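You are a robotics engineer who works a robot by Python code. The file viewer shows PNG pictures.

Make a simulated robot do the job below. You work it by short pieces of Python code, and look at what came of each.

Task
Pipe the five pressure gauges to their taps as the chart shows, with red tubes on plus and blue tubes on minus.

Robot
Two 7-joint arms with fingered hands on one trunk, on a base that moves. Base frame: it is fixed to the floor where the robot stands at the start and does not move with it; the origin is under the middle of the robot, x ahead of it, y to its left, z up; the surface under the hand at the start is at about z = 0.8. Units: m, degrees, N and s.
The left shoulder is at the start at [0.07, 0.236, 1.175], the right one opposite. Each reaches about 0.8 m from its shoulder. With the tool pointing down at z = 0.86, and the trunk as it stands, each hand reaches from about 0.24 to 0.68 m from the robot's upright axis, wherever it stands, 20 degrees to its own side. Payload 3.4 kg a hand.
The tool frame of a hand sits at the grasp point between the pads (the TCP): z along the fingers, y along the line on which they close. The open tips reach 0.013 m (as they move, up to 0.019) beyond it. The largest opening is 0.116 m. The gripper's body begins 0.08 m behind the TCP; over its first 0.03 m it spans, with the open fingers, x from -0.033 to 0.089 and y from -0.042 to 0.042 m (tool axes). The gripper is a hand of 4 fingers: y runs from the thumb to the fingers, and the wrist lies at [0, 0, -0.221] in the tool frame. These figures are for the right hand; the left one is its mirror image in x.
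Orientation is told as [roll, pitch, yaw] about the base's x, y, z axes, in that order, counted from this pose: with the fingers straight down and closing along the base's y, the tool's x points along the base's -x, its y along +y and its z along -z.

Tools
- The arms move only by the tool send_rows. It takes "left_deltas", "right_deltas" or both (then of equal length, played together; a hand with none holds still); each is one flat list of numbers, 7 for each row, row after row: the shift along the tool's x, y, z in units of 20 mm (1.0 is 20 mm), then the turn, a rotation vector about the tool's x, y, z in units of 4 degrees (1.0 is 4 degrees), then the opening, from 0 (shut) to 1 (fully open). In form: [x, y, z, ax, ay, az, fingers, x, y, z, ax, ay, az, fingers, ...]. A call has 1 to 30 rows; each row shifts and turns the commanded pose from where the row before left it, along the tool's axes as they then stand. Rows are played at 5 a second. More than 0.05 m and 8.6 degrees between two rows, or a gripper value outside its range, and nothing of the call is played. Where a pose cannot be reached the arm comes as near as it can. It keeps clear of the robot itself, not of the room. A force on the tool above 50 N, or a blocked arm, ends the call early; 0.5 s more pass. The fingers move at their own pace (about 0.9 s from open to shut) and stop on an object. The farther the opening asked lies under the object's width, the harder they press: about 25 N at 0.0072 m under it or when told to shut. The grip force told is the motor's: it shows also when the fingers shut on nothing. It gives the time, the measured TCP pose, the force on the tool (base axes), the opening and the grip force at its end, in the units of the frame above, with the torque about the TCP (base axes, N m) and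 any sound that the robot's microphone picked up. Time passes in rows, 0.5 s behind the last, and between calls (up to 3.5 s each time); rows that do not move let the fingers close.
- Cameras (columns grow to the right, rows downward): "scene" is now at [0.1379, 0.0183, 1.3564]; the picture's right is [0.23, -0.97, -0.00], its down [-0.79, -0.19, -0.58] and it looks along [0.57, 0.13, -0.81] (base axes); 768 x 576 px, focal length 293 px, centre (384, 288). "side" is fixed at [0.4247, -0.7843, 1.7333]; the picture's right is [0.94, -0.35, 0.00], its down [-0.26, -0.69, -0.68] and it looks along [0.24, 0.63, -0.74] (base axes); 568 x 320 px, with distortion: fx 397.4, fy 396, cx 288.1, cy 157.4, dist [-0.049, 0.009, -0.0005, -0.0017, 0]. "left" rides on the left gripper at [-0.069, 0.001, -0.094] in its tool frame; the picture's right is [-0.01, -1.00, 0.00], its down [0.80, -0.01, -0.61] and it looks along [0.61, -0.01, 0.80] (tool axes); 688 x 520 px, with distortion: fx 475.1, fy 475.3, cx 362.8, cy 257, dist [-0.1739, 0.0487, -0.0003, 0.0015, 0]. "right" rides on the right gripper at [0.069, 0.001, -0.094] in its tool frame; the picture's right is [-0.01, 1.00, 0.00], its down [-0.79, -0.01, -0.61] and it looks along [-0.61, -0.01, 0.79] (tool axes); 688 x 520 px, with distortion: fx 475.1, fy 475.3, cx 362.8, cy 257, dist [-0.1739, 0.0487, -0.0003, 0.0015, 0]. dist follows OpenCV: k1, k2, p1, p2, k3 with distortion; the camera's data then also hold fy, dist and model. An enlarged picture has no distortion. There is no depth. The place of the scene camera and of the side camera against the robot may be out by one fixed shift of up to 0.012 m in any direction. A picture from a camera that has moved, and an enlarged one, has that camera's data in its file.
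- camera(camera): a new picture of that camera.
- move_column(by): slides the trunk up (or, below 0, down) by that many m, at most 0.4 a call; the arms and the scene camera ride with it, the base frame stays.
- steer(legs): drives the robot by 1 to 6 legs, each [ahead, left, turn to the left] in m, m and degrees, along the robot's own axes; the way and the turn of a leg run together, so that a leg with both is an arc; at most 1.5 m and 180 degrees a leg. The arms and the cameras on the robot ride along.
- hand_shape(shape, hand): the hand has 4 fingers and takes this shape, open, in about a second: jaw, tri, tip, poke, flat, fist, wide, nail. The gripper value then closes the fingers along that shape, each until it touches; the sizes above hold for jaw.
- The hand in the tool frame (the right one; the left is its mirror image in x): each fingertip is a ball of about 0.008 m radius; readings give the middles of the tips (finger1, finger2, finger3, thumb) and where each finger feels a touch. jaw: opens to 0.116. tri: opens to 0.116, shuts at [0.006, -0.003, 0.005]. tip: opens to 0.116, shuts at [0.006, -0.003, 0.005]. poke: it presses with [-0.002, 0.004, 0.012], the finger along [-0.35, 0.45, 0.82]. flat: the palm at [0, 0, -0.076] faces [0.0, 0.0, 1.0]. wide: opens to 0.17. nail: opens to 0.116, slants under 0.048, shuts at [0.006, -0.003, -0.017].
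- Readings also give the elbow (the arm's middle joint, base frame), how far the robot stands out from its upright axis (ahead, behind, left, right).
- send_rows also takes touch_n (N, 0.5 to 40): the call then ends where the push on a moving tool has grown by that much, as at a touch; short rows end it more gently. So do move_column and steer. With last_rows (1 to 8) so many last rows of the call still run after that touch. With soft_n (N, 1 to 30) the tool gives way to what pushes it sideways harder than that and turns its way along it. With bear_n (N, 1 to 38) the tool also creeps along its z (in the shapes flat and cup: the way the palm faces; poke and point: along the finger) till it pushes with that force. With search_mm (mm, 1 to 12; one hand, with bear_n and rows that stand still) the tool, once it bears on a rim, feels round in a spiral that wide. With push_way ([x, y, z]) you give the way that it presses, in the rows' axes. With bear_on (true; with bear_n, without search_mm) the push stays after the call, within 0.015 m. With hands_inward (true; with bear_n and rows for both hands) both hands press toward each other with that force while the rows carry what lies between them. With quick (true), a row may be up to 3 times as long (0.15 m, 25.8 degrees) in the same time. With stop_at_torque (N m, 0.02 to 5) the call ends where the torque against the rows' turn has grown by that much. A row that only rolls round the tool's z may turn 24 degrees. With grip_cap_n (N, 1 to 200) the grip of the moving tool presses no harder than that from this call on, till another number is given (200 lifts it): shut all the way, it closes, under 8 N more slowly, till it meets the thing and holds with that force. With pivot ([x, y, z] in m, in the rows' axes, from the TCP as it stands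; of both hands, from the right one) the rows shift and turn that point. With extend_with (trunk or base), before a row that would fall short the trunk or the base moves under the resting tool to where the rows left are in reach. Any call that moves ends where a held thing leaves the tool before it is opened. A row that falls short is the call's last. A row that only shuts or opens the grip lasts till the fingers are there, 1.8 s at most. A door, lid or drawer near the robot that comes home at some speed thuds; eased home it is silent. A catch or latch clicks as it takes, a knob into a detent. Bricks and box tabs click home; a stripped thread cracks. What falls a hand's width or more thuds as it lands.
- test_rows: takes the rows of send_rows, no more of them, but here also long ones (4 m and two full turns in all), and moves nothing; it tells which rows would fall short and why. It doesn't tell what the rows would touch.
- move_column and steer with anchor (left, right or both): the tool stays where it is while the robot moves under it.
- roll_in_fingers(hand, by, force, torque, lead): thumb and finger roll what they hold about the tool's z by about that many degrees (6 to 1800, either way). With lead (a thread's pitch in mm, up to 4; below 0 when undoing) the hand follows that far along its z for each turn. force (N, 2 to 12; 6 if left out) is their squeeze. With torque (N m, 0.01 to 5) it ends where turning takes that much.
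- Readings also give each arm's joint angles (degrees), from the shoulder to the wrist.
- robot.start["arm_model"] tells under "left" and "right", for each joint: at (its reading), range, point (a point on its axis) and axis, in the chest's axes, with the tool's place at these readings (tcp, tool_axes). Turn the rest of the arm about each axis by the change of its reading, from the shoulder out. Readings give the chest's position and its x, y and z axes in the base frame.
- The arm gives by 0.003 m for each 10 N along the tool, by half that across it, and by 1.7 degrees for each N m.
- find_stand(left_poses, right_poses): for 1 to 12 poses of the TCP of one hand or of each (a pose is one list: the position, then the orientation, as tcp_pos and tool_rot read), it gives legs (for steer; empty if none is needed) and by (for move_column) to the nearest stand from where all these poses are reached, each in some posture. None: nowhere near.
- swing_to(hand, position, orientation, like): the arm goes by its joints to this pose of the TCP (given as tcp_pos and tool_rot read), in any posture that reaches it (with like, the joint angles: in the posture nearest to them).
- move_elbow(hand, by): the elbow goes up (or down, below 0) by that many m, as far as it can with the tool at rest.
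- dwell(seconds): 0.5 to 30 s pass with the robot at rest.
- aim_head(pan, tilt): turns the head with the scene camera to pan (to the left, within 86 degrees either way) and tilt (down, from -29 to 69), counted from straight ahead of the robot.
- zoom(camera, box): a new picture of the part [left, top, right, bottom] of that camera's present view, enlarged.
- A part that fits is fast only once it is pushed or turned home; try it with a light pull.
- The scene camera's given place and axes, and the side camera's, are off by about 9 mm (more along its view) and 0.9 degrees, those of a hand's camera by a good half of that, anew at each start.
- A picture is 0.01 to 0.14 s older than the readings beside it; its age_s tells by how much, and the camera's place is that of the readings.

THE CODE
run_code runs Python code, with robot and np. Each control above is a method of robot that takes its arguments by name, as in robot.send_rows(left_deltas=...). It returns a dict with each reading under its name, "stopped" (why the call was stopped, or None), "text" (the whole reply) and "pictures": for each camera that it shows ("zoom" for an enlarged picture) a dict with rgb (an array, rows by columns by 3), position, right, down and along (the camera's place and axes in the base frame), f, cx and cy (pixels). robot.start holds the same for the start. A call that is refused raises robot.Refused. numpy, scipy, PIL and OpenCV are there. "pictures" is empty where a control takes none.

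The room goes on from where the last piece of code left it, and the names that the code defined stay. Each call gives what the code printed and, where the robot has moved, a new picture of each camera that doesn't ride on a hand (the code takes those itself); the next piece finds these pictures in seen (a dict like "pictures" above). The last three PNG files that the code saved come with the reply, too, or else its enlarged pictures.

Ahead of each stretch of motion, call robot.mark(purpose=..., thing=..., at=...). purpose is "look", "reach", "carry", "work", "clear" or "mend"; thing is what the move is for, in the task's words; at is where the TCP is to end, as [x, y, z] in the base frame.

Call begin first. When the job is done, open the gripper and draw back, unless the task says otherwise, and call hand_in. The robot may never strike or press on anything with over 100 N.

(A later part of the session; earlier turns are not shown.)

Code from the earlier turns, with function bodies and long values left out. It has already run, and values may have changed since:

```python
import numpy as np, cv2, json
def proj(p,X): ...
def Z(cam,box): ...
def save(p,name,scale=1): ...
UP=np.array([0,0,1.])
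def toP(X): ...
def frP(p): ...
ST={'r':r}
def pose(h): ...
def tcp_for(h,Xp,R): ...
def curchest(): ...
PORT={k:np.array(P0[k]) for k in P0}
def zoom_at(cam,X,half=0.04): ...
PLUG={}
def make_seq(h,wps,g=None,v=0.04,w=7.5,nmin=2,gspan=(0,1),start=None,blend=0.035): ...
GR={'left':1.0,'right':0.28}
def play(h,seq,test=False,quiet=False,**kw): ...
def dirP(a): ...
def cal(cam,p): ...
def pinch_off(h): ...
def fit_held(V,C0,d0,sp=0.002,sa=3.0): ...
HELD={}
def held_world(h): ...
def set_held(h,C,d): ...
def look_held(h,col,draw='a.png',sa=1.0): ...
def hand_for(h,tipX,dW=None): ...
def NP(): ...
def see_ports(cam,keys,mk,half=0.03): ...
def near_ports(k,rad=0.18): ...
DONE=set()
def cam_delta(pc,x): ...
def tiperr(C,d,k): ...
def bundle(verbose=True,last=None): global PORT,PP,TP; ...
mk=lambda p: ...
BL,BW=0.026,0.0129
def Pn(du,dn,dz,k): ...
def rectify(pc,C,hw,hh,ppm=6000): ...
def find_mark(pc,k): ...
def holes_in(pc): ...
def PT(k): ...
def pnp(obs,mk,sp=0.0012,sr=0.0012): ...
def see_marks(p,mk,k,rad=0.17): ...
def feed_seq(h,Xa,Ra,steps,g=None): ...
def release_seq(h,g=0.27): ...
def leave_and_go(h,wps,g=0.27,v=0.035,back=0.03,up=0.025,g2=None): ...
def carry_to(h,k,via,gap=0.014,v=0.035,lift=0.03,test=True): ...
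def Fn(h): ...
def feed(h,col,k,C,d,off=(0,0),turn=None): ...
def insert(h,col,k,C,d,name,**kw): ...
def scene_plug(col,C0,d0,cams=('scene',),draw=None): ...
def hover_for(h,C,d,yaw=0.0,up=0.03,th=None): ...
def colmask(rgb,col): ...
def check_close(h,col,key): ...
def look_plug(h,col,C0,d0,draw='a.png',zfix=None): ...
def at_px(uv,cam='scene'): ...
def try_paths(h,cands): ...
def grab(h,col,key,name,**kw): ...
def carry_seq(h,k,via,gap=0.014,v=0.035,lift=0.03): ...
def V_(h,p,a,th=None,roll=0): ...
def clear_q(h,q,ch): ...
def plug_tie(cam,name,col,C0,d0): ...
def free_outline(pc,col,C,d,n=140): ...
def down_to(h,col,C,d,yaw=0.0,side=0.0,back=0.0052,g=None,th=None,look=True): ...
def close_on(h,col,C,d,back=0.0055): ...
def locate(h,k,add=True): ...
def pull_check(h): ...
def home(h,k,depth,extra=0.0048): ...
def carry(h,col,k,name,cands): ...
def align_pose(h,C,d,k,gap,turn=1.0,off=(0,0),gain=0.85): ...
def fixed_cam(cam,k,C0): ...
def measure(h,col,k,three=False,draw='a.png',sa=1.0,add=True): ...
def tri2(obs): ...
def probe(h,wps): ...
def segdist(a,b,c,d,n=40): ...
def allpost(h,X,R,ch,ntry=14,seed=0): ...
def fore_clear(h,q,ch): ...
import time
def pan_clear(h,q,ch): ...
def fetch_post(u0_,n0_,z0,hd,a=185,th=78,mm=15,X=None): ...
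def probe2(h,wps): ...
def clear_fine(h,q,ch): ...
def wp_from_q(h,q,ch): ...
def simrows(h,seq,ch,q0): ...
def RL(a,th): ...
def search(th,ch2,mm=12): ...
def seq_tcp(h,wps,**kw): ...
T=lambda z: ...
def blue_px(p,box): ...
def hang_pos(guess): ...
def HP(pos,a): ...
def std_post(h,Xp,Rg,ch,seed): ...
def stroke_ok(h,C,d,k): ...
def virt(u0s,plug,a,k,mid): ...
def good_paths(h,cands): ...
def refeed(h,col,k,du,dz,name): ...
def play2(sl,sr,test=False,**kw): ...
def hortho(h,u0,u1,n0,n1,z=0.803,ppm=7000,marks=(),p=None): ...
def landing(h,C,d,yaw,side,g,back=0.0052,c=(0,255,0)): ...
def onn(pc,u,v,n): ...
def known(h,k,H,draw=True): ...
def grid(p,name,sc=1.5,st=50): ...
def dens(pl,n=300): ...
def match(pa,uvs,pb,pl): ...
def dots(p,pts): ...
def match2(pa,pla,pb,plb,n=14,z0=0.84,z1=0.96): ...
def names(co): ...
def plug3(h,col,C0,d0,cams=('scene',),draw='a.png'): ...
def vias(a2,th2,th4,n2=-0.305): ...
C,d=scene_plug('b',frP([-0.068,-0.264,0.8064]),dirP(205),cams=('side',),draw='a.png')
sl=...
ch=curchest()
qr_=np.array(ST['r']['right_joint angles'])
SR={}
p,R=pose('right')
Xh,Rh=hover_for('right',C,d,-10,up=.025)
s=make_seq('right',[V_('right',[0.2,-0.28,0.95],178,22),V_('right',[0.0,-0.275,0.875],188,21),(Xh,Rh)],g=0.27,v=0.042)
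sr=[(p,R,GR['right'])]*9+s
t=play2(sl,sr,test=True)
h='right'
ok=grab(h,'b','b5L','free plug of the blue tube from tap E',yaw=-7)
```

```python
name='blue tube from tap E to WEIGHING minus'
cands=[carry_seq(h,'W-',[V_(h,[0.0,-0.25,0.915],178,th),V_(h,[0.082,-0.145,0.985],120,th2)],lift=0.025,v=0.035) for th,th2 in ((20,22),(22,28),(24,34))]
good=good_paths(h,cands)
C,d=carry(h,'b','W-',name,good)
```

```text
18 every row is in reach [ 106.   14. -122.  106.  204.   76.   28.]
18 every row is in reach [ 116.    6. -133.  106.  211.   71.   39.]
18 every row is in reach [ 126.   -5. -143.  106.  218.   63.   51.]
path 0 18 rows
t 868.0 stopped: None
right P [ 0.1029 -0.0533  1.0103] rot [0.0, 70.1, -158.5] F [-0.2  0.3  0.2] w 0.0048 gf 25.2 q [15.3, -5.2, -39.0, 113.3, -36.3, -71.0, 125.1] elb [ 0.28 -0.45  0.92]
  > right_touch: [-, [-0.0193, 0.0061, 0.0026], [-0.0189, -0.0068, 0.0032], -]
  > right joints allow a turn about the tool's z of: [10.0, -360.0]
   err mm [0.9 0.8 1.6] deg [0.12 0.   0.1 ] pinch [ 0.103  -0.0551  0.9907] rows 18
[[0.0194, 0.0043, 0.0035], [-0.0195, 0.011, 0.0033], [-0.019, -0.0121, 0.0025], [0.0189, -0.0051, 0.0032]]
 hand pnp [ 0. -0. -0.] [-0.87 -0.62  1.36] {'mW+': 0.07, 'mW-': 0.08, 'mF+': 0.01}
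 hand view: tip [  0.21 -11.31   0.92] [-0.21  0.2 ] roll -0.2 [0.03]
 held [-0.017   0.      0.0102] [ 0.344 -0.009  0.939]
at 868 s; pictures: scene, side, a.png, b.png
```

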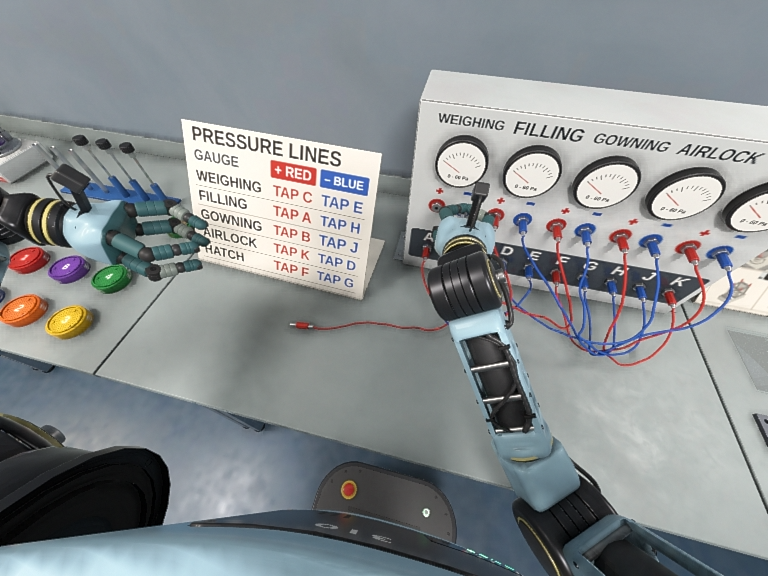

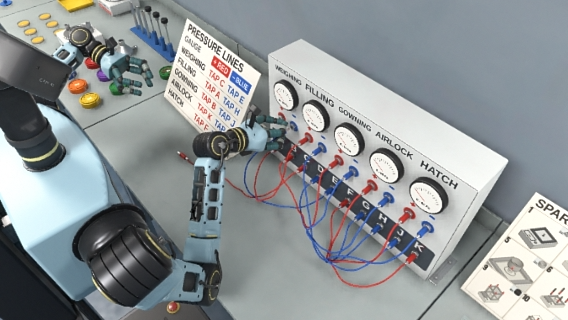

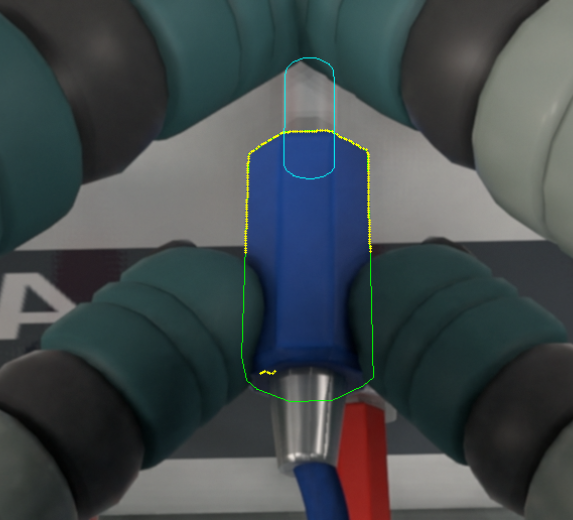

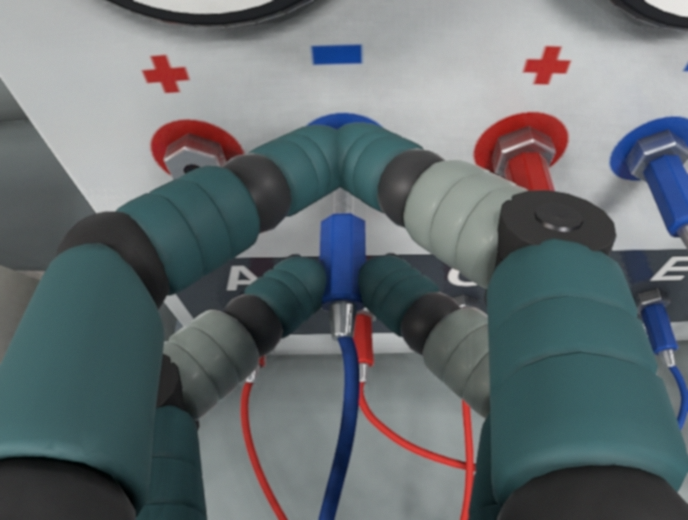

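```python
if stroke_ok(h,C,d,'W-'): ok,C,d=insert(h,'b','W-',C,d,name);print(ok)
```

```text
every row is in reach
t 870.3 stopped: None
right P [ 0.1018 -0.038   1.0101] rot [0.2, 70.0, -158.4] F [ 0.3 -1.9 -0.6] w 0.0048 gf 24.9 q [17.8, -5.5, -38.2, 109.9, -35.0, -70.2, 125.8] elb [ 0.28 -0.44  0.92]
  > right_touch: [-, [-0.0192, 0.007, 0.0034], [-0.0192, -0.0075, 0.0033], -]
  > right joints allow a turn about the tool's z of: [0.0, -360.0]
   err mm [-0.9 -0.2  0.6] deg [-0.1  -0.07 -0.09] pinch [ 0.1018 -0.0398  0.9905] rows 7
 hand pnp [-0.01  0.   -0.  ] [-0.77  0.33  1.38] {'mW+': 0.06, 'mW-': 0.08, 'mF+': 0.01}
 hand view: tip [ 0.05  3.04 -0.58] [1.2  0.46] roll 0.2 [0.02]
 held [-0.0179  0.0002  0.0104] [0.35  0.014 0.937]
t 872.2 stopped: None
right P [ 0.1009 -0.0265  1.009 ] rot [0.3, 69.7, -158.3] F [  3.1 -11.6  -0.7] w 0.0049 gf 24.6 q [19.6, -6.3, -36.8, 107.2, -33.9, -69.3, 125.3] elb [ 0.27 -0.43  0.93]
  > right_touch: [-, [-0.0192, 0.006, 0.004], [-0.0183, -0.0069, 0.0029], -]
  > right joints allow a turn about the tool's z of: [0.0, -360.0]
  > heard: snap
   err mm [-0.7 -3.8 -1.1] deg [-0.3  -0.04  0.01] pinch [ 0.1009 -0.0284  0.9894] rows 7
t 873.1 stopped: None
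right P [ 0.101  -0.0287  1.0085] rot [0.2, 70.1, -158.4] F [0.8 5.1 2. ] w 0.0048 gf 24.8 q [18.6, -5.9, -37.3, 108.4, -34.7, -69.0, 125.6] elb [ 0.28 -0.44  0.92]
  > right_touch: [-, [-0.019, 0.0061, 0.0031], [-0.0195, -0.0071, 0.003], -]
  > right joints allow a turn about the tool's z of: [0.0, -360.0]
   err mm [ 0.   7.6 -0.5] deg [ 0.4   0.04 -0.01] pinch [ 0.101  -0.0304  0.9889] rows 4
 pull 5.1 N, moved -2.1 mm
True
at 873 s; pictures: scene, side, a.png, c.png
```

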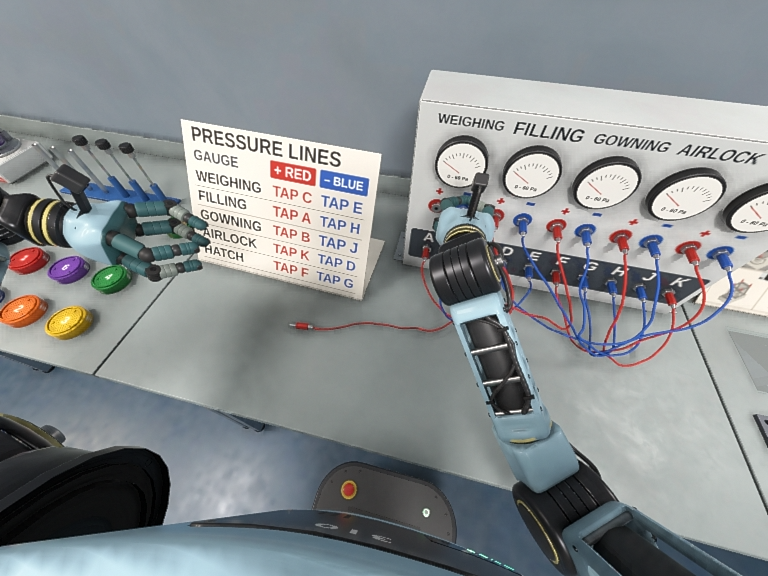

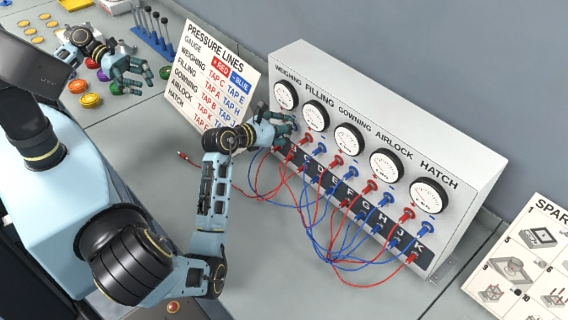

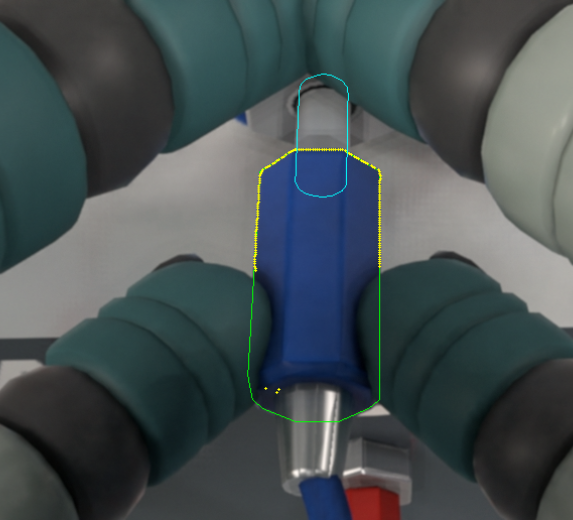

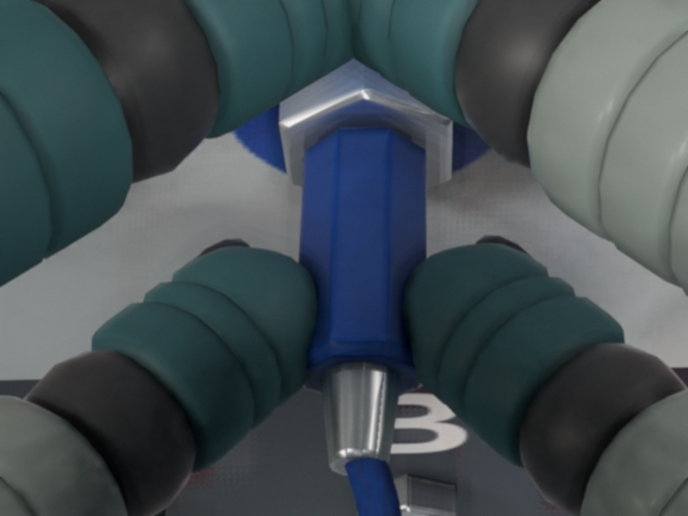

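```python
DONE.add('W-')
C,d=scene_plug('r',frP([-0.172,-0.226,0.8064]),dirP(186),draw='a.png');PLUG['r3L']=(C,d)
best=None
for yaw in (-3,-10,-18):
  for via in ([V_(h,[0.04,-0.15,0.985],130,26),V_(h,[-0.11,-0.225,0.885],170,23)],[V_(h,[0.04,-0.15,0.985],130,34),V_(h,[-0.11,-0.225,0.885],172,26)]):
    Xh,Rh=hover_for(h,C,d,yaw,up=.025)
    s=leave_and_go(h,via+[(Xh,Rh)],g=0.25,g2=0.26,back=0.045,up=0.018,v=0.04)
    full=s+[(tcp_for(h,C-d*0.006-UP*0.004,Rh),Rh,0.26)]
    t=play(h,full,test=True).split('\n')[0];print(yaw,len(s),t[:200],simrows(h,full,curchest(),np.array(ST['r'][h+'_joint angles']))[-1].round(0))
    if t.startswith('every') and best is None: best=(s,yaw)
if best:
    for p_,R_,g_ in best[0]: print(toP(p_+R_@pinch_off(h)).round(3),toP(p_-R_[:,2]*0.221).round(3))
```

```text
seen [-0.1701 -0.2278  0.8064] -172.0 rms 0.16
-3 18 every row is in reach [ 31.  -3. -60.  66.  90. -42.  16.]
-3 19 every row is in reach [ 25.  -7. -50.  66.  80. -48.  15.]
-10 18 every row is in reach [ 27.  -1. -61.  73.  81. -34.  26.]
-10 19 every row is in reach [ 21.  -5. -51.  73.  72. -41.  24.]
-18 18 every row is in reach [ 24.   1. -63.  78.  65. -26.  43.]
-18 19 every row is in reach [ 17.  -4. -53.  78.  61. -33.  36.]
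[ 0.101 -0.031  0.989] [ 0.101 -0.237  1.084]
[ 0.101 -0.031  0.989] [ 0.101 -0.237  1.084]
[ 0.101 -0.033  0.99 ] [ 0.101 -0.239  1.085]
[ 0.101 -0.052  0.997] [ 0.101 -0.258  1.092]
[ 0.098 -0.081  1.006] [ 0.106 -0.287  1.102]
[ 0.087 -0.096  1.002] [ 0.12  -0.296  1.102]
[ 0.075 -0.109  0.998] [ 0.133 -0.302  1.102]
[ 0.064 -0.122  0.994] [ 0.145 -0.304  1.102]
[ 0.053 -0.135  0.99 ] [ 0.156 -0.303  1.102]
[ 0.04  -0.149  0.984] [ 0.163 -0.3    1.099]
[ 0.015 -0.162  0.968] [ 0.158 -0.297  1.083]
[-0.013 -0.176  0.95 ] [ 0.147 -0.291  1.062]
[-0.041 -0.19   0.931] [ 0.133 -0.284  1.042]
[-0.069 -0.204  0.912] [ 0.117 -0.275  1.021]
[-0.097 -0.218  0.894] [ 0.098 -0.265  1.   ]
[-0.123 -0.225  0.871] [ 0.078 -0.246  0.974]
[-0.148 -0.226  0.845] [ 0.057 -0.221  0.943]
[-0.16  -0.226  0.832] [ 0.045 -0.209  0.928]
at 873 s; pictures: scene, side, a.png
```

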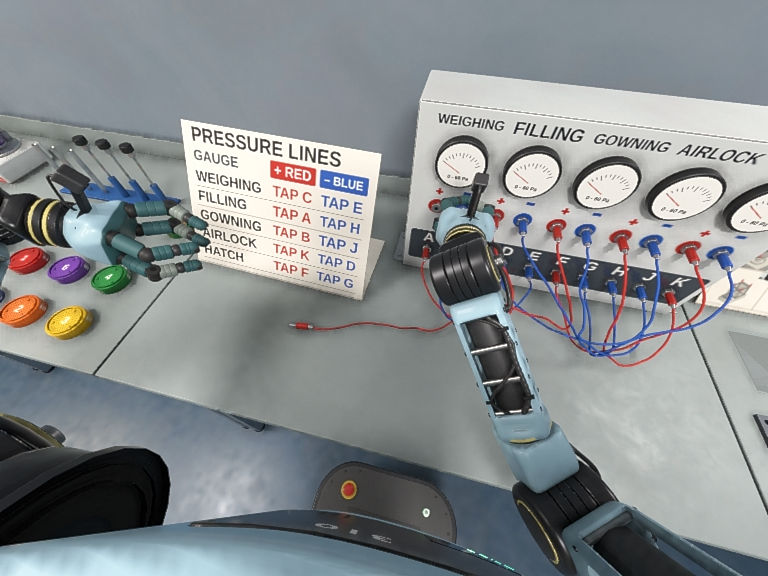

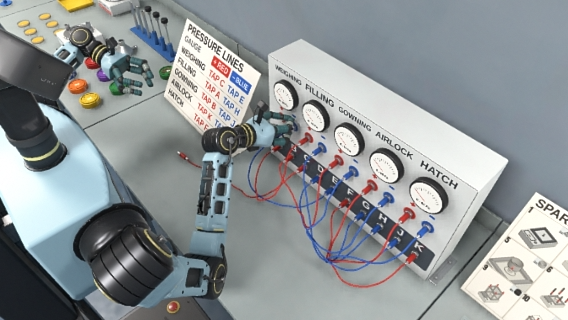

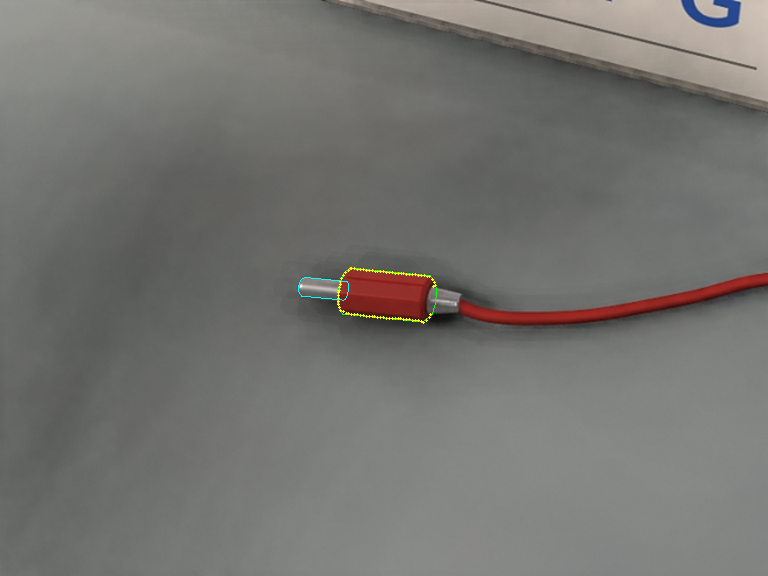

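```python
s=best[0]
robot.mark(purpose='reach',thing='free plug of the red tube from tap C',at=s[-1][0].tolist())
play(h,s);time.sleep(1.0)
ok=grab(h,'r','r3L','free plug of the red tube from tap C',yaw=-4);print(ok)
```

```text
t 879.4 stopped: None
right P [-0.1614 -0.2293  0.8518] rot [-0.4, 70.0, -64.2] F [ 0.  -0.5  0.3] w 0.0289 gf 0.0 q [30.3, -0.9, -58.7, 73.6, 84.1, -43.5, 24.3] elb [ 0.29 -0.39  0.95]
  > right joints allow a turn about the tool's z of: [150.0, -190.0]
   err mm [ 0.6 -2.7 -0.2] deg [-0.14 -0.01 -0.22] pinch [-0.1596 -0.2292  0.8322] rows 18
plug [-0.1684 -0.2281  0.8102] ang -172.0 roll -1.6 res [0.1]
HEIGHT ODD
t 882.3 stopped: stopped in row 10 (right hand): the force on the tool changed by as much as was asked; the commanded pose now lies on the row's line, as far along as the tool got
right P [-0.1642 -0.2298  0.8268] rot [-0.4, 69.9, -64.6] F [0.1 0.4 0.1] w 0.0295 gf 0.2 q [28.7, -3.0, -58.1, 68.5, 85.7, -42.5, 18.6] elb [ 0.29 -0.4   0.94]
  > right joints allow a turn about the tool's z of: [150.0, -190.0]
  > stopped in row 10 (right hand): the force on the tool changed by as much as was asked; the commanded pose now lies on the row's line, as far along as the tool got
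   err mm [ 0.9 -2.3  2.9] deg [-0.13 -0.11  0.32] pinch [-0.1624 -0.2297  0.8072] rows 10
plug [-0.1699 -0.2291  0.8061] ang -172.2 roll -7.1 res [0.05]
 plug centre from pinch: along 7.4 side -1.7 up -1.2
t 884.0 stopped: None
right P [-0.1663 -0.2284  0.8289] rot [-0.3, 69.9, -64.5] F [0.3 0.8 0.1] w 0.0013 gf 25.2 q [28.8, -3.4, -58.2, 68.0, 85.6, -42.4, 18.5] elb [ 0.28 -0.4   0.95]
  > right_touch: [-, [-0.0192, 0.0067, 0.0038], [-0.0181, -0.0058, 0.0036], -]
  > right joints allow a turn about the tool's z of: [150.0, -190.0]
   err mm [-0.3  1.6  2.1] deg [0.03 0.   0.01] pinch [-0.1645 -0.2283  0.8093] rows 2
[[0.0196, 0.0064, 0.004], [-0.0191, 0.012, 0.0041], [-0.0192, -0.0106, 0.0044], [0.0197, -0.0035, 0.0023]]
held tool [-0.0181  0.0011  0.0083] [ 0.343 -0.044  0.938] world [-0.1679 -0.2275  0.8091] ang -173.1 pitch 0.0 roll -3.1 [0.03]
True
at 884 s; pictures: scene, side, a.png, b.png, c.png
```

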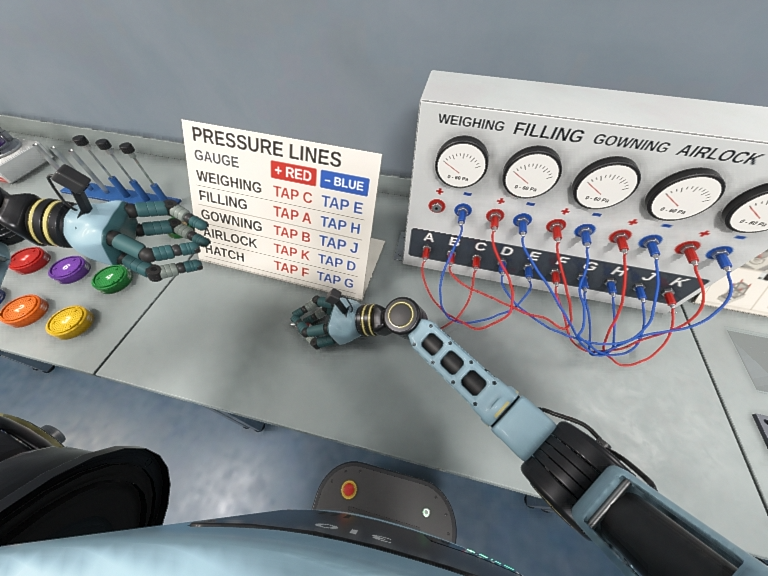

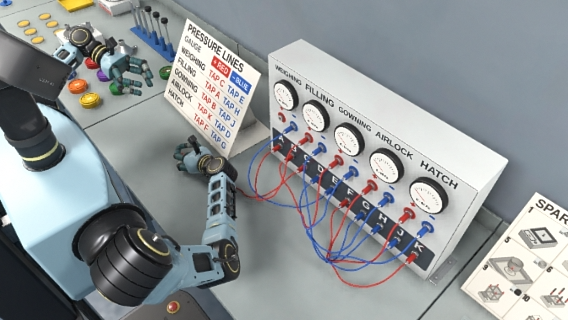

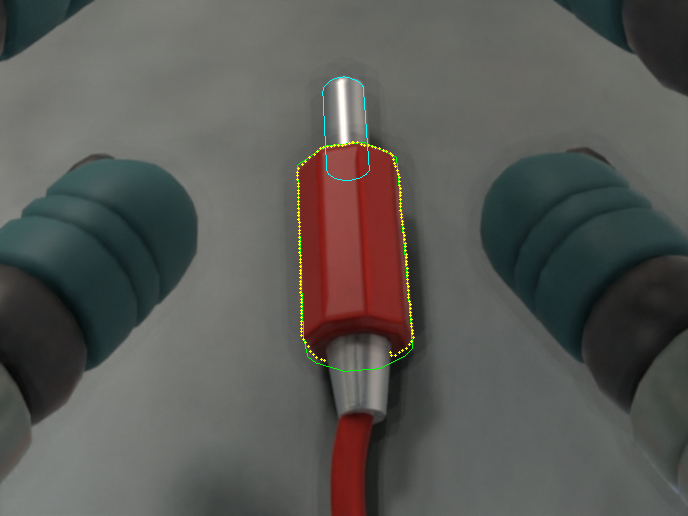

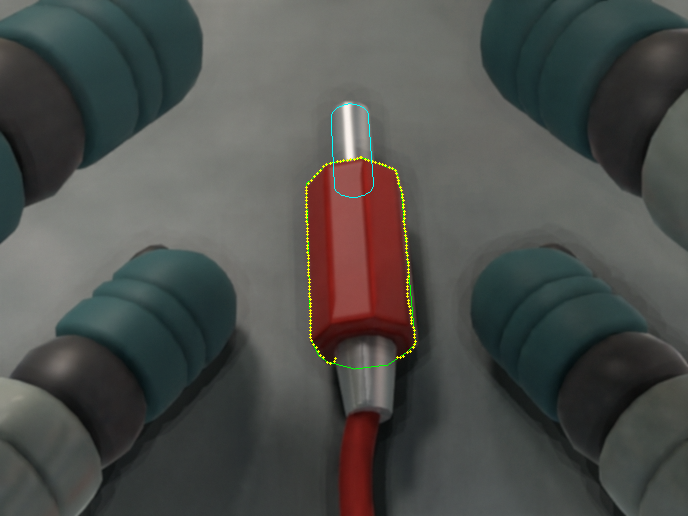

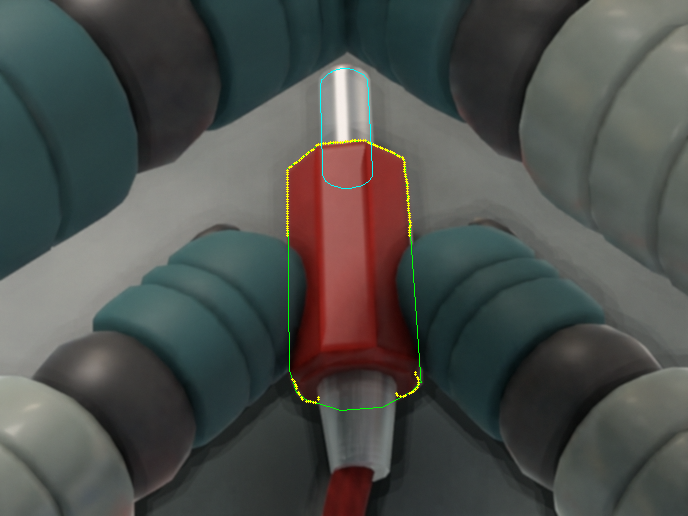

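```python
look_held(h,'r',draw='a.png',sa=10);look_held(h,'r',draw='a.png',sa=10)
name='red tube from tap C to WEIGHING plus'
cands=[carry_seq(h,'W+',[V_(h,[-0.085,-0.235,0.91],168,th),V_(h,[0.03,-0.15,0.985],120,th2)],lift=0.025,v=0.035) for th,th2 in ((20,22),(22,28),(24,34))]
good=good_paths(h,cands)
```

```text
held tool [-0.0184  0.0011  0.0086] [ 0.359 -0.043  0.932] world [-0.1681 -0.2275  0.8087] ang -173.2 pitch 1.0 roll -2.6 [0.03]
held tool [-0.0186  0.0011  0.0088] [ 0.373 -0.041  0.927] world [-0.1683 -0.2275  0.8084] ang -173.3 pitch 1.8 roll -2.7 [0.03]
16 every row is in reach [ 21. -18. -36.  97. -41. -68. 125.]
16 every row is in reach [ 27. -10. -42.  97. -35. -73. 132.]
17 every row is in reach [ 32.  -5. -47.  97. -30. -76. 138.]
at 884 s; pictures: scene, side, a.png
```

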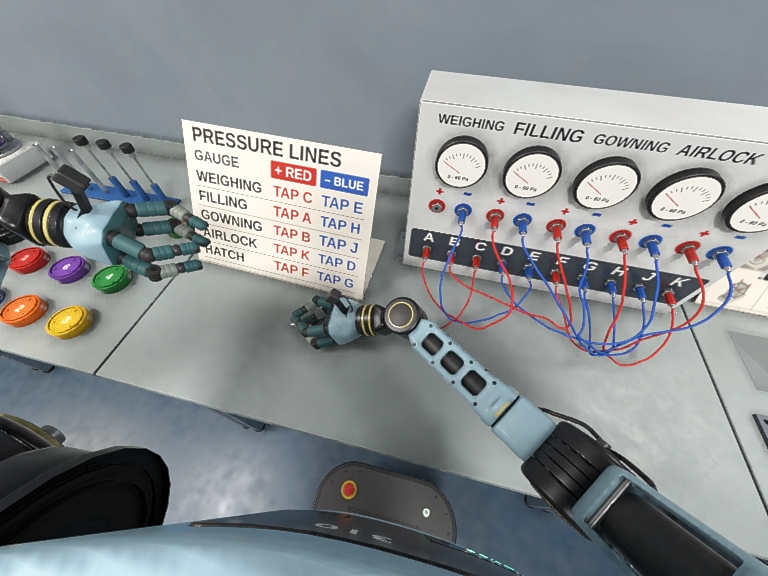

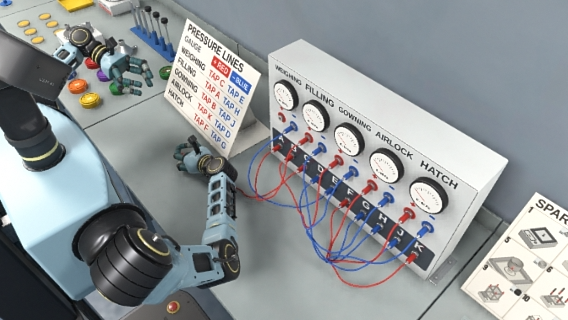

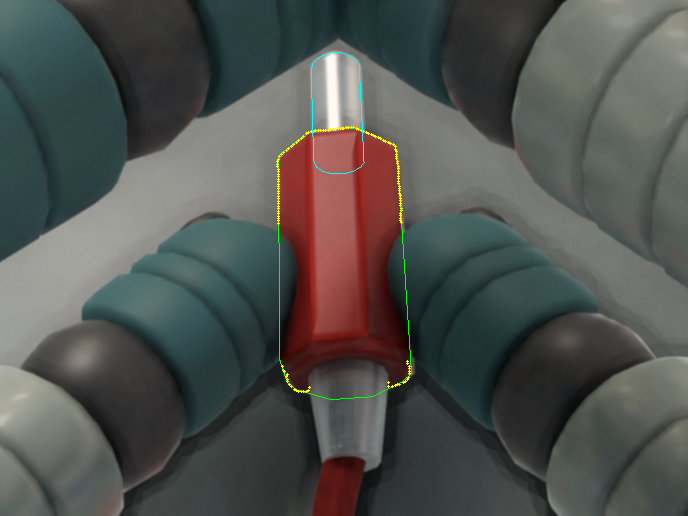

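```python
dd=np.array([0.35,-0.043,0.936]);HELD[h]=(np.array([-0.0183,0.0011,0.0085]),dd/np.linalg.norm(dd))
cands=[carry_seq(h,'W+',[V_(h,[-0.085,-0.235,0.91],168,th),V_(h,[0.03,-0.15,0.985],120,th2)],lift=0.025,v=0.035) for th,th2 in ((22,28),(24,34))]
C,d=carry(h,'r','W+',name,cands)
```

```text
path 0 17 rows
t 888.3 stopped: None
right P [ 0.0497 -0.0553  1.0068] rot [-0.4, 69.7, -159.4] F [-0.2 -0.7 -0.4] w 0.0013 gf 25.0 q [23.2, -7.4, -47.7, 103.9, -38.6, -76.3, 135.4] elb [ 0.27 -0.42  0.94]
  > right_touch: [-, [-0.0191, 0.0071, 0.0035], [-0.018, -0.0065, 0.0039], -]
  > right joints allow a turn about the tool's z of: [0.0, -360.0]
   err mm [-1.  -2.4 -2.5] deg [ 0.2   0.14 -0.12] pinch [ 0.0497 -0.0572  0.9872] rows 17
[[0.0196, 0.0064, 0.004], [-0.0191, 0.012, 0.0041], [-0.0194, -0.0101, 0.004], [0.0197, -0.0035, 0.0023]]
 hand pnp [ 0.02 -0.02  0.  ] [-0.33 -1.99  1.45] {'mW+': 0.08, 'mW-': 0.09}
 hand view: tip [ -1.9  -13.8   -2.48] [-1.25  0.28] roll -0.7 [0.02]
 all views: tip [ -1.8  -13.54  -2.64] [-0.98  0.78] roll -2.2 [0.02, 0.56]
 held [-0.0185  0.0011  0.0089] [ 0.359 -0.032  0.933]
at 889 s; pictures: scene, side, a.png, b.png
```

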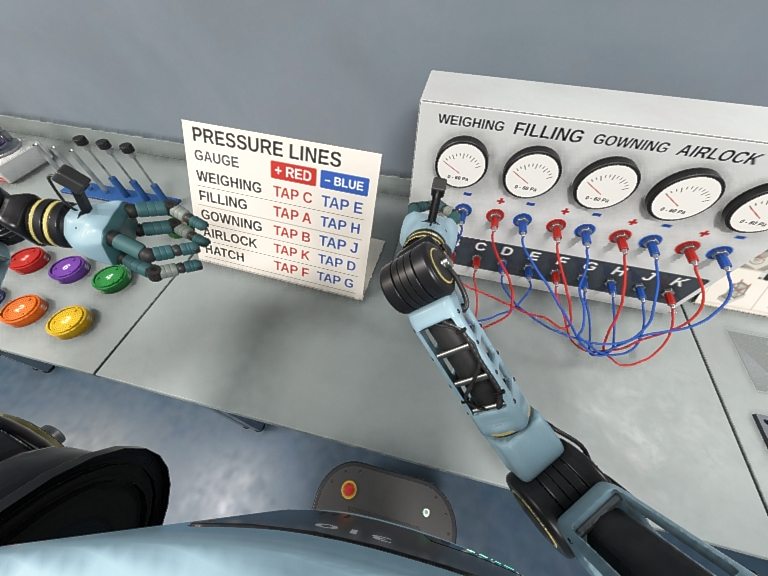

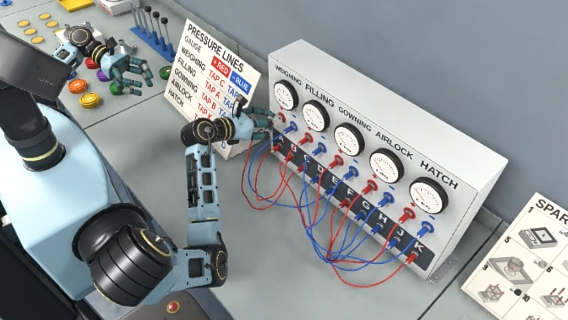

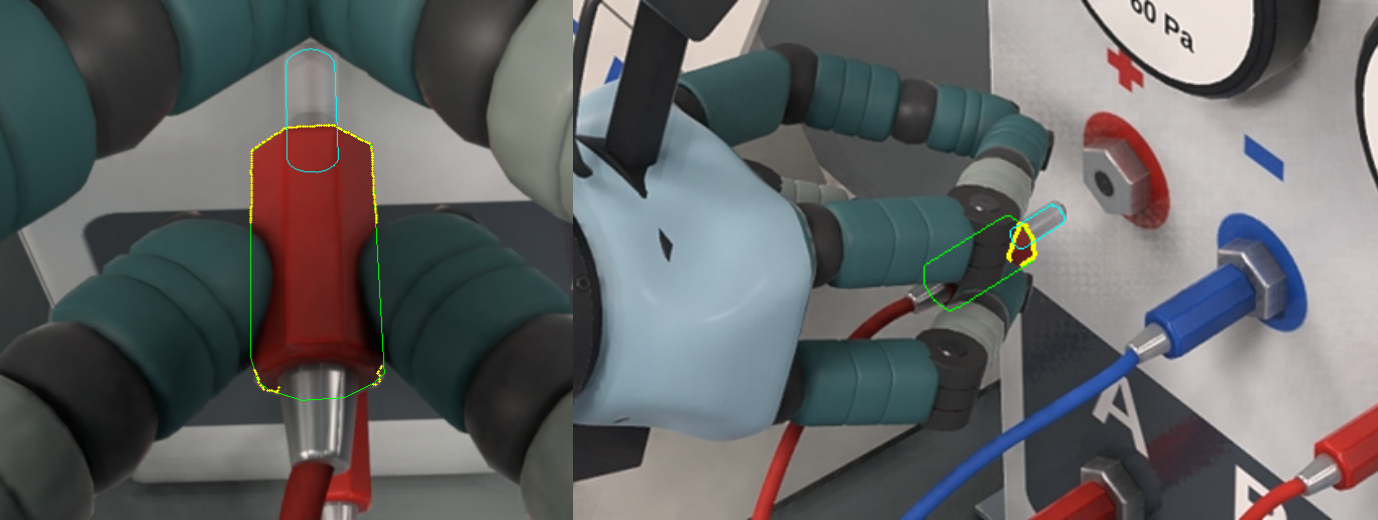

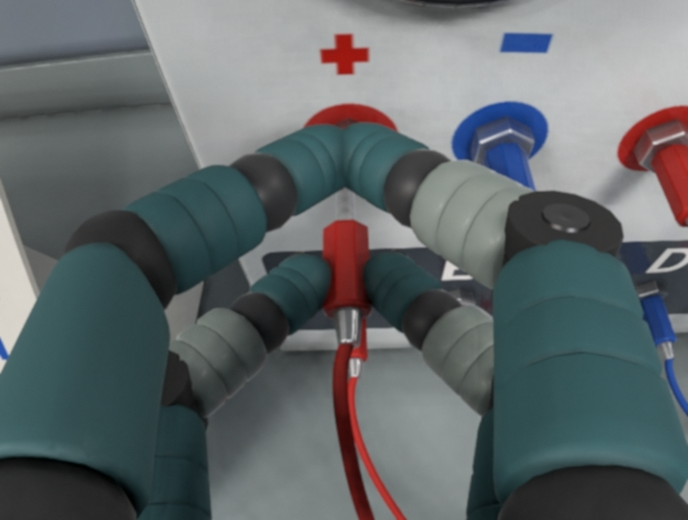

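```python
C=C+UP*0.0002
if stroke_ok(h,C,d,'W+'): ok,C,d=insert(h,'r','W+',C,d,name);print(ok)
```

```text
every row is in reach
t 890.7 stopped: None
right P [ 0.0511 -0.0373  1.0097] rot [-0.1, 69.4, -159.3] F [-0.9 -2.2 -1.4] w 0.0013 gf 24.8 q [25.2, -8.1, -45.6, 101.2, -37.0, -74.9, 134.5] elb [ 0.26 -0.41  0.94]
  > right_touch: [-, [-0.0191, 0.0069, 0.0038], [-0.0182, -0.006, 0.0034], -]
  > right joints allow a turn about the tool's z of: [0.0, -360.0]
   err mm [-0.   0.3  0.8] deg [-0.3  -0.1  -0.18] pinch [ 0.0511 -0.0393  0.9902] rows 8
 hand pnp [ 0.01 -0.   -0.  ] [-0.12 -0.63  0.15] {'mW+': 0.01, 'mW-': 0.02}
 hand view: tip [-0.06  2.8  -0.65] [-0.86  0.2 ] roll -0.7 [0.03]
 held [-0.0193  0.001   0.0095] [ 0.355 -0.033  0.934]
t 892.6 stopped: None
right P [ 0.0516 -0.0256  1.0118] rot [-0.1, 69.2, -159.1] F [-0.2 -9.7 -1.3] w 0.0014 gf 25.2 q [26.8, -8.9, -44.2, 98.5, -35.9, -73.6, 134.2] elb [ 0.26 -0.4   0.95]
  > right_touch: [-, [-0.0194, 0.0061, 0.0037], [-0.0187, -0.0054, 0.0046], -]
  > right joints allow a turn about the tool's z of: [0.0, -360.0]
  > heard: snap
   err mm [ 0.6 -3.9  2.1] deg [-0.2  0.   0.2] pinch [ 0.0516 -0.0277  0.9923] rows 7
t 893.4 stopped: None
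right P [ 0.0519 -0.0279  1.0102] rot [-0.2, 69.7, -159.4] F [-0.9  5.5  0.4] w 0.0014 gf 24.6 q [25.9, -8.5, -44.7, 99.6, -36.8, -73.5, 134.5] elb [ 0.26 -0.4   0.94]
  > right_touch: [-, [-0.0189, 0.0069, 0.0051], [-0.0178, -0.0062, 0.0037], -]
  > right joints allow a turn about the tool's z of: [0.0, -360.0]
   err mm [ 0.2  6.5 -1.6] deg [ 0.5   0.03 -0.21] pinch [ 0.0519 -0.0298  0.9906] rows 4
 pull 5.5 N, moved -2.1 mm
True
at 893 s; pictures: scene, side, a.png, c.png
```

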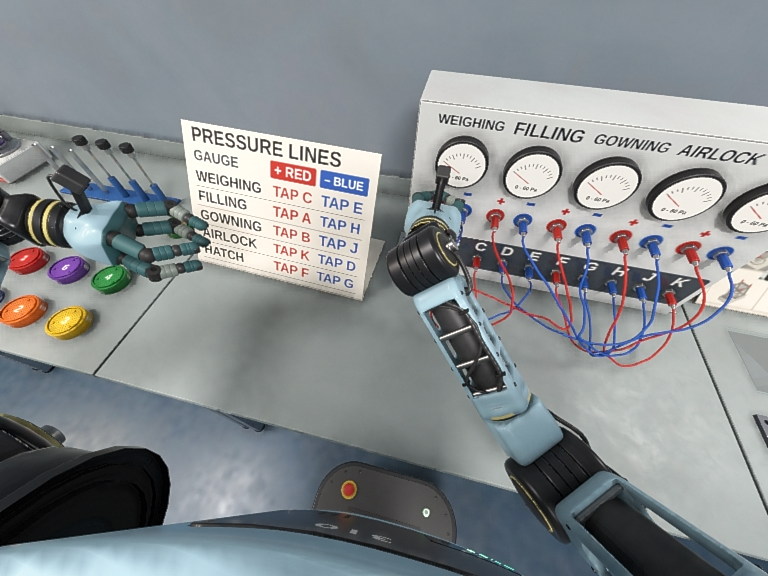

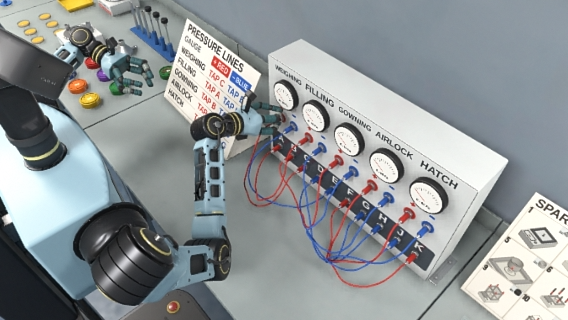

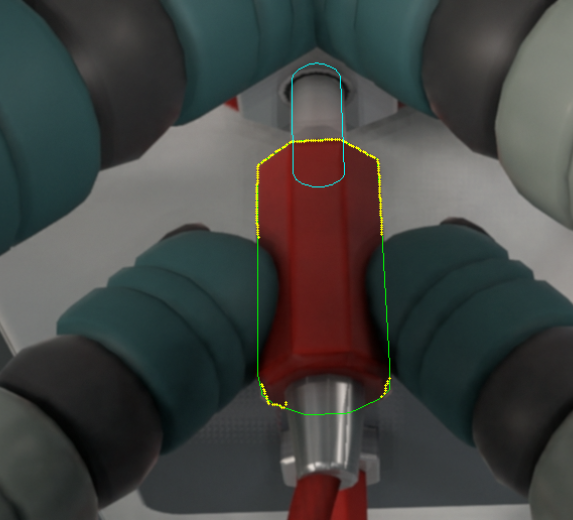

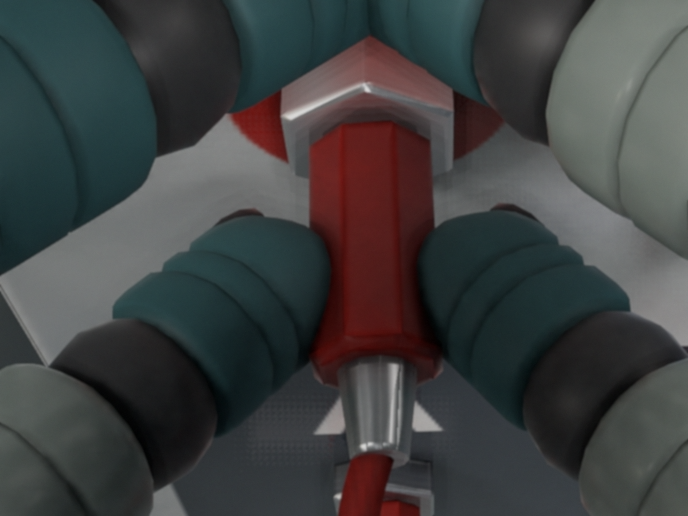

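```python
DONE.add('W+');best=None
for via in ([V_(h,[0.07,-0.16,1.025],130,22),V_(h,[0.2,-0.25,1.015],172,22),V_(h,[0.42,-0.30,1.0],172,22)],[V_(h,[0.07,-0.15,1.025],135,24),V_(h,[0.2,-0.235,1.015],176,20),V_(h,[0.43,-0.29,1.0],174,20)]):
    s=leave_and_go(h,via,g=0.25,g2=0.6,back=0.048,up=0.02,v=0.042)
    t=play(h,s,test=True).split('\n')[0];print(len(s),t[:200])
    if t.startswith('every'): best=s;break
if best:
    print([round(g_,2) for _,_,g_ in best])
    robot.mark(purpose='clear',thing='red tube on WEIGHING plus',at=best[-1][0].tolist())
    play(h,best);time.sleep(1.5)
    save(Z('scene',[390,120,768,403]),'a.png',1.8);save(Z('side',[225,70,475,310]),'b.png',2.2)
```

```text
22 every row is in reach
[0.16, 0.25, 0.25, np.float64(0.26), np.float64(0.28), np.float64(0.3), np.float64(0.32), np.float64(0.34), np.float64(0.36), np.float64(0.38), np.float64(0.4), np.float64(0.42), np.float64(0.43), np.float64(0.45), np.float64(0.47), np.float64(0.49), np.float64(0.51), np.float64(0.53), np.float64(0.55), np.float64(0.57), np.float64(0.59), np.float64(0.6)]
t 900.4 stopped: None
right P [ 0.419  -0.2998  1.021 ] rot [0.1, 68.3, -76.3] F [ 0.8  0.1 -0.9] w 0.0693 gf 0.1 q [-27.4, 45.6, 46.5, 110.7, 126.7, -102.3, 17.6] elb [ 0.53 -0.61  1.01]
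  > right joints allow a turn about the tool's z of: [170.0, -190.0]
   err mm [ 1.5 -0.1  1.5] deg [0.08 0.29 0.18] pinch [ 0.4214 -0.3001  1.0015] rows 22
at 900 s; pictures: scene, side, a.png, b.png
```

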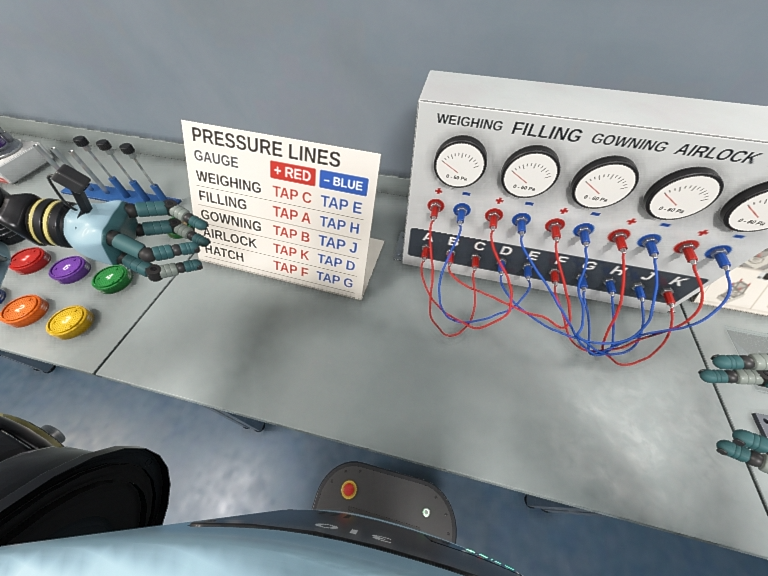

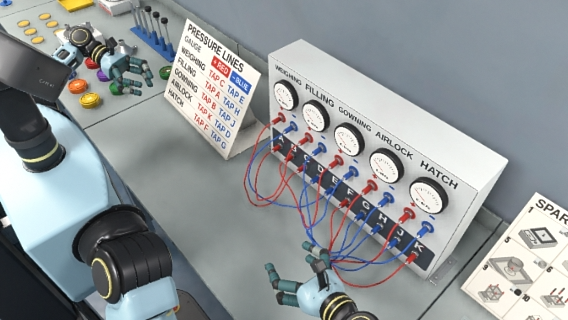

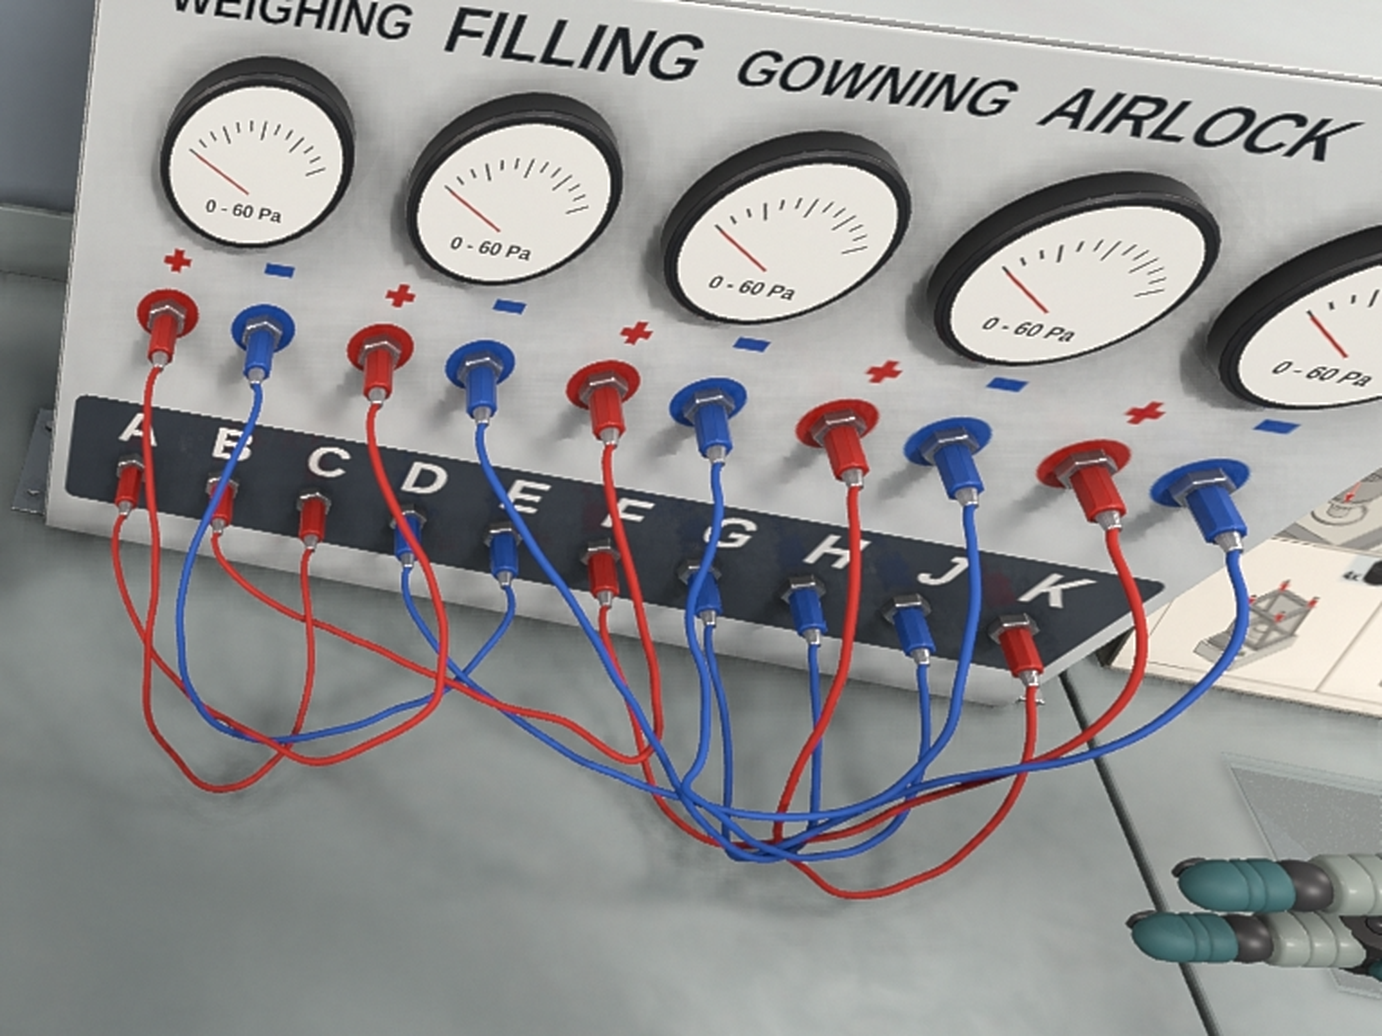

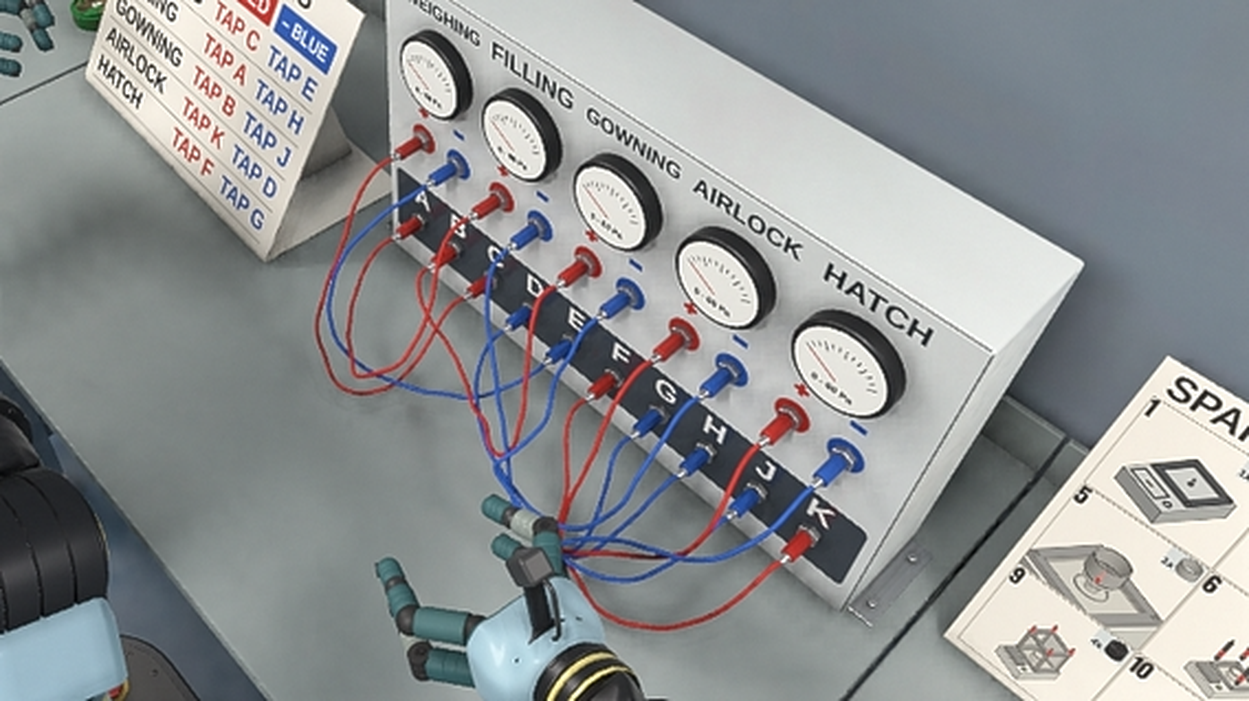

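```python
ks=['W+','W-','F+','F-','G+','G-','A+','A-','H+','H-']+list('ABCDEFGHJK');T_=[]
for k in ks:
    Cs=PORT[k]-NP()*BL/2;q=cal('side',zoom_at('side',Cs,0.03));im=np.ascontiguousarray(q['rgb']).copy();c=proj(q,Cs).astype(int)
    x0=int(np.clip(c[0]-85,0,im.shape[1]-170));y0=int(np.clip(c[1]-75,0,im.shape[0]-150));t=cv2.resize(im[y0:y0+150,x0:x0+170],(272,240),interpolation=cv2.INTER_CUBIC)
    cv2.putText(t,k,(4,22),0,0.8,(255,255,0),2);T_.append(t)
save(np.vstack([np.hstack(T_[i:i+5]) for i in range(0,20,5)]),'a.png')
save(zoom_at('scene',frP([0.40,-0.14,0.85]),0.085),'b.png',1.8)
save(robot.camera(camera='right')['pictures']['right'],'c.png',1.5)
```

```text
at 900 s; pictures: a.png, b.png, c.png
```

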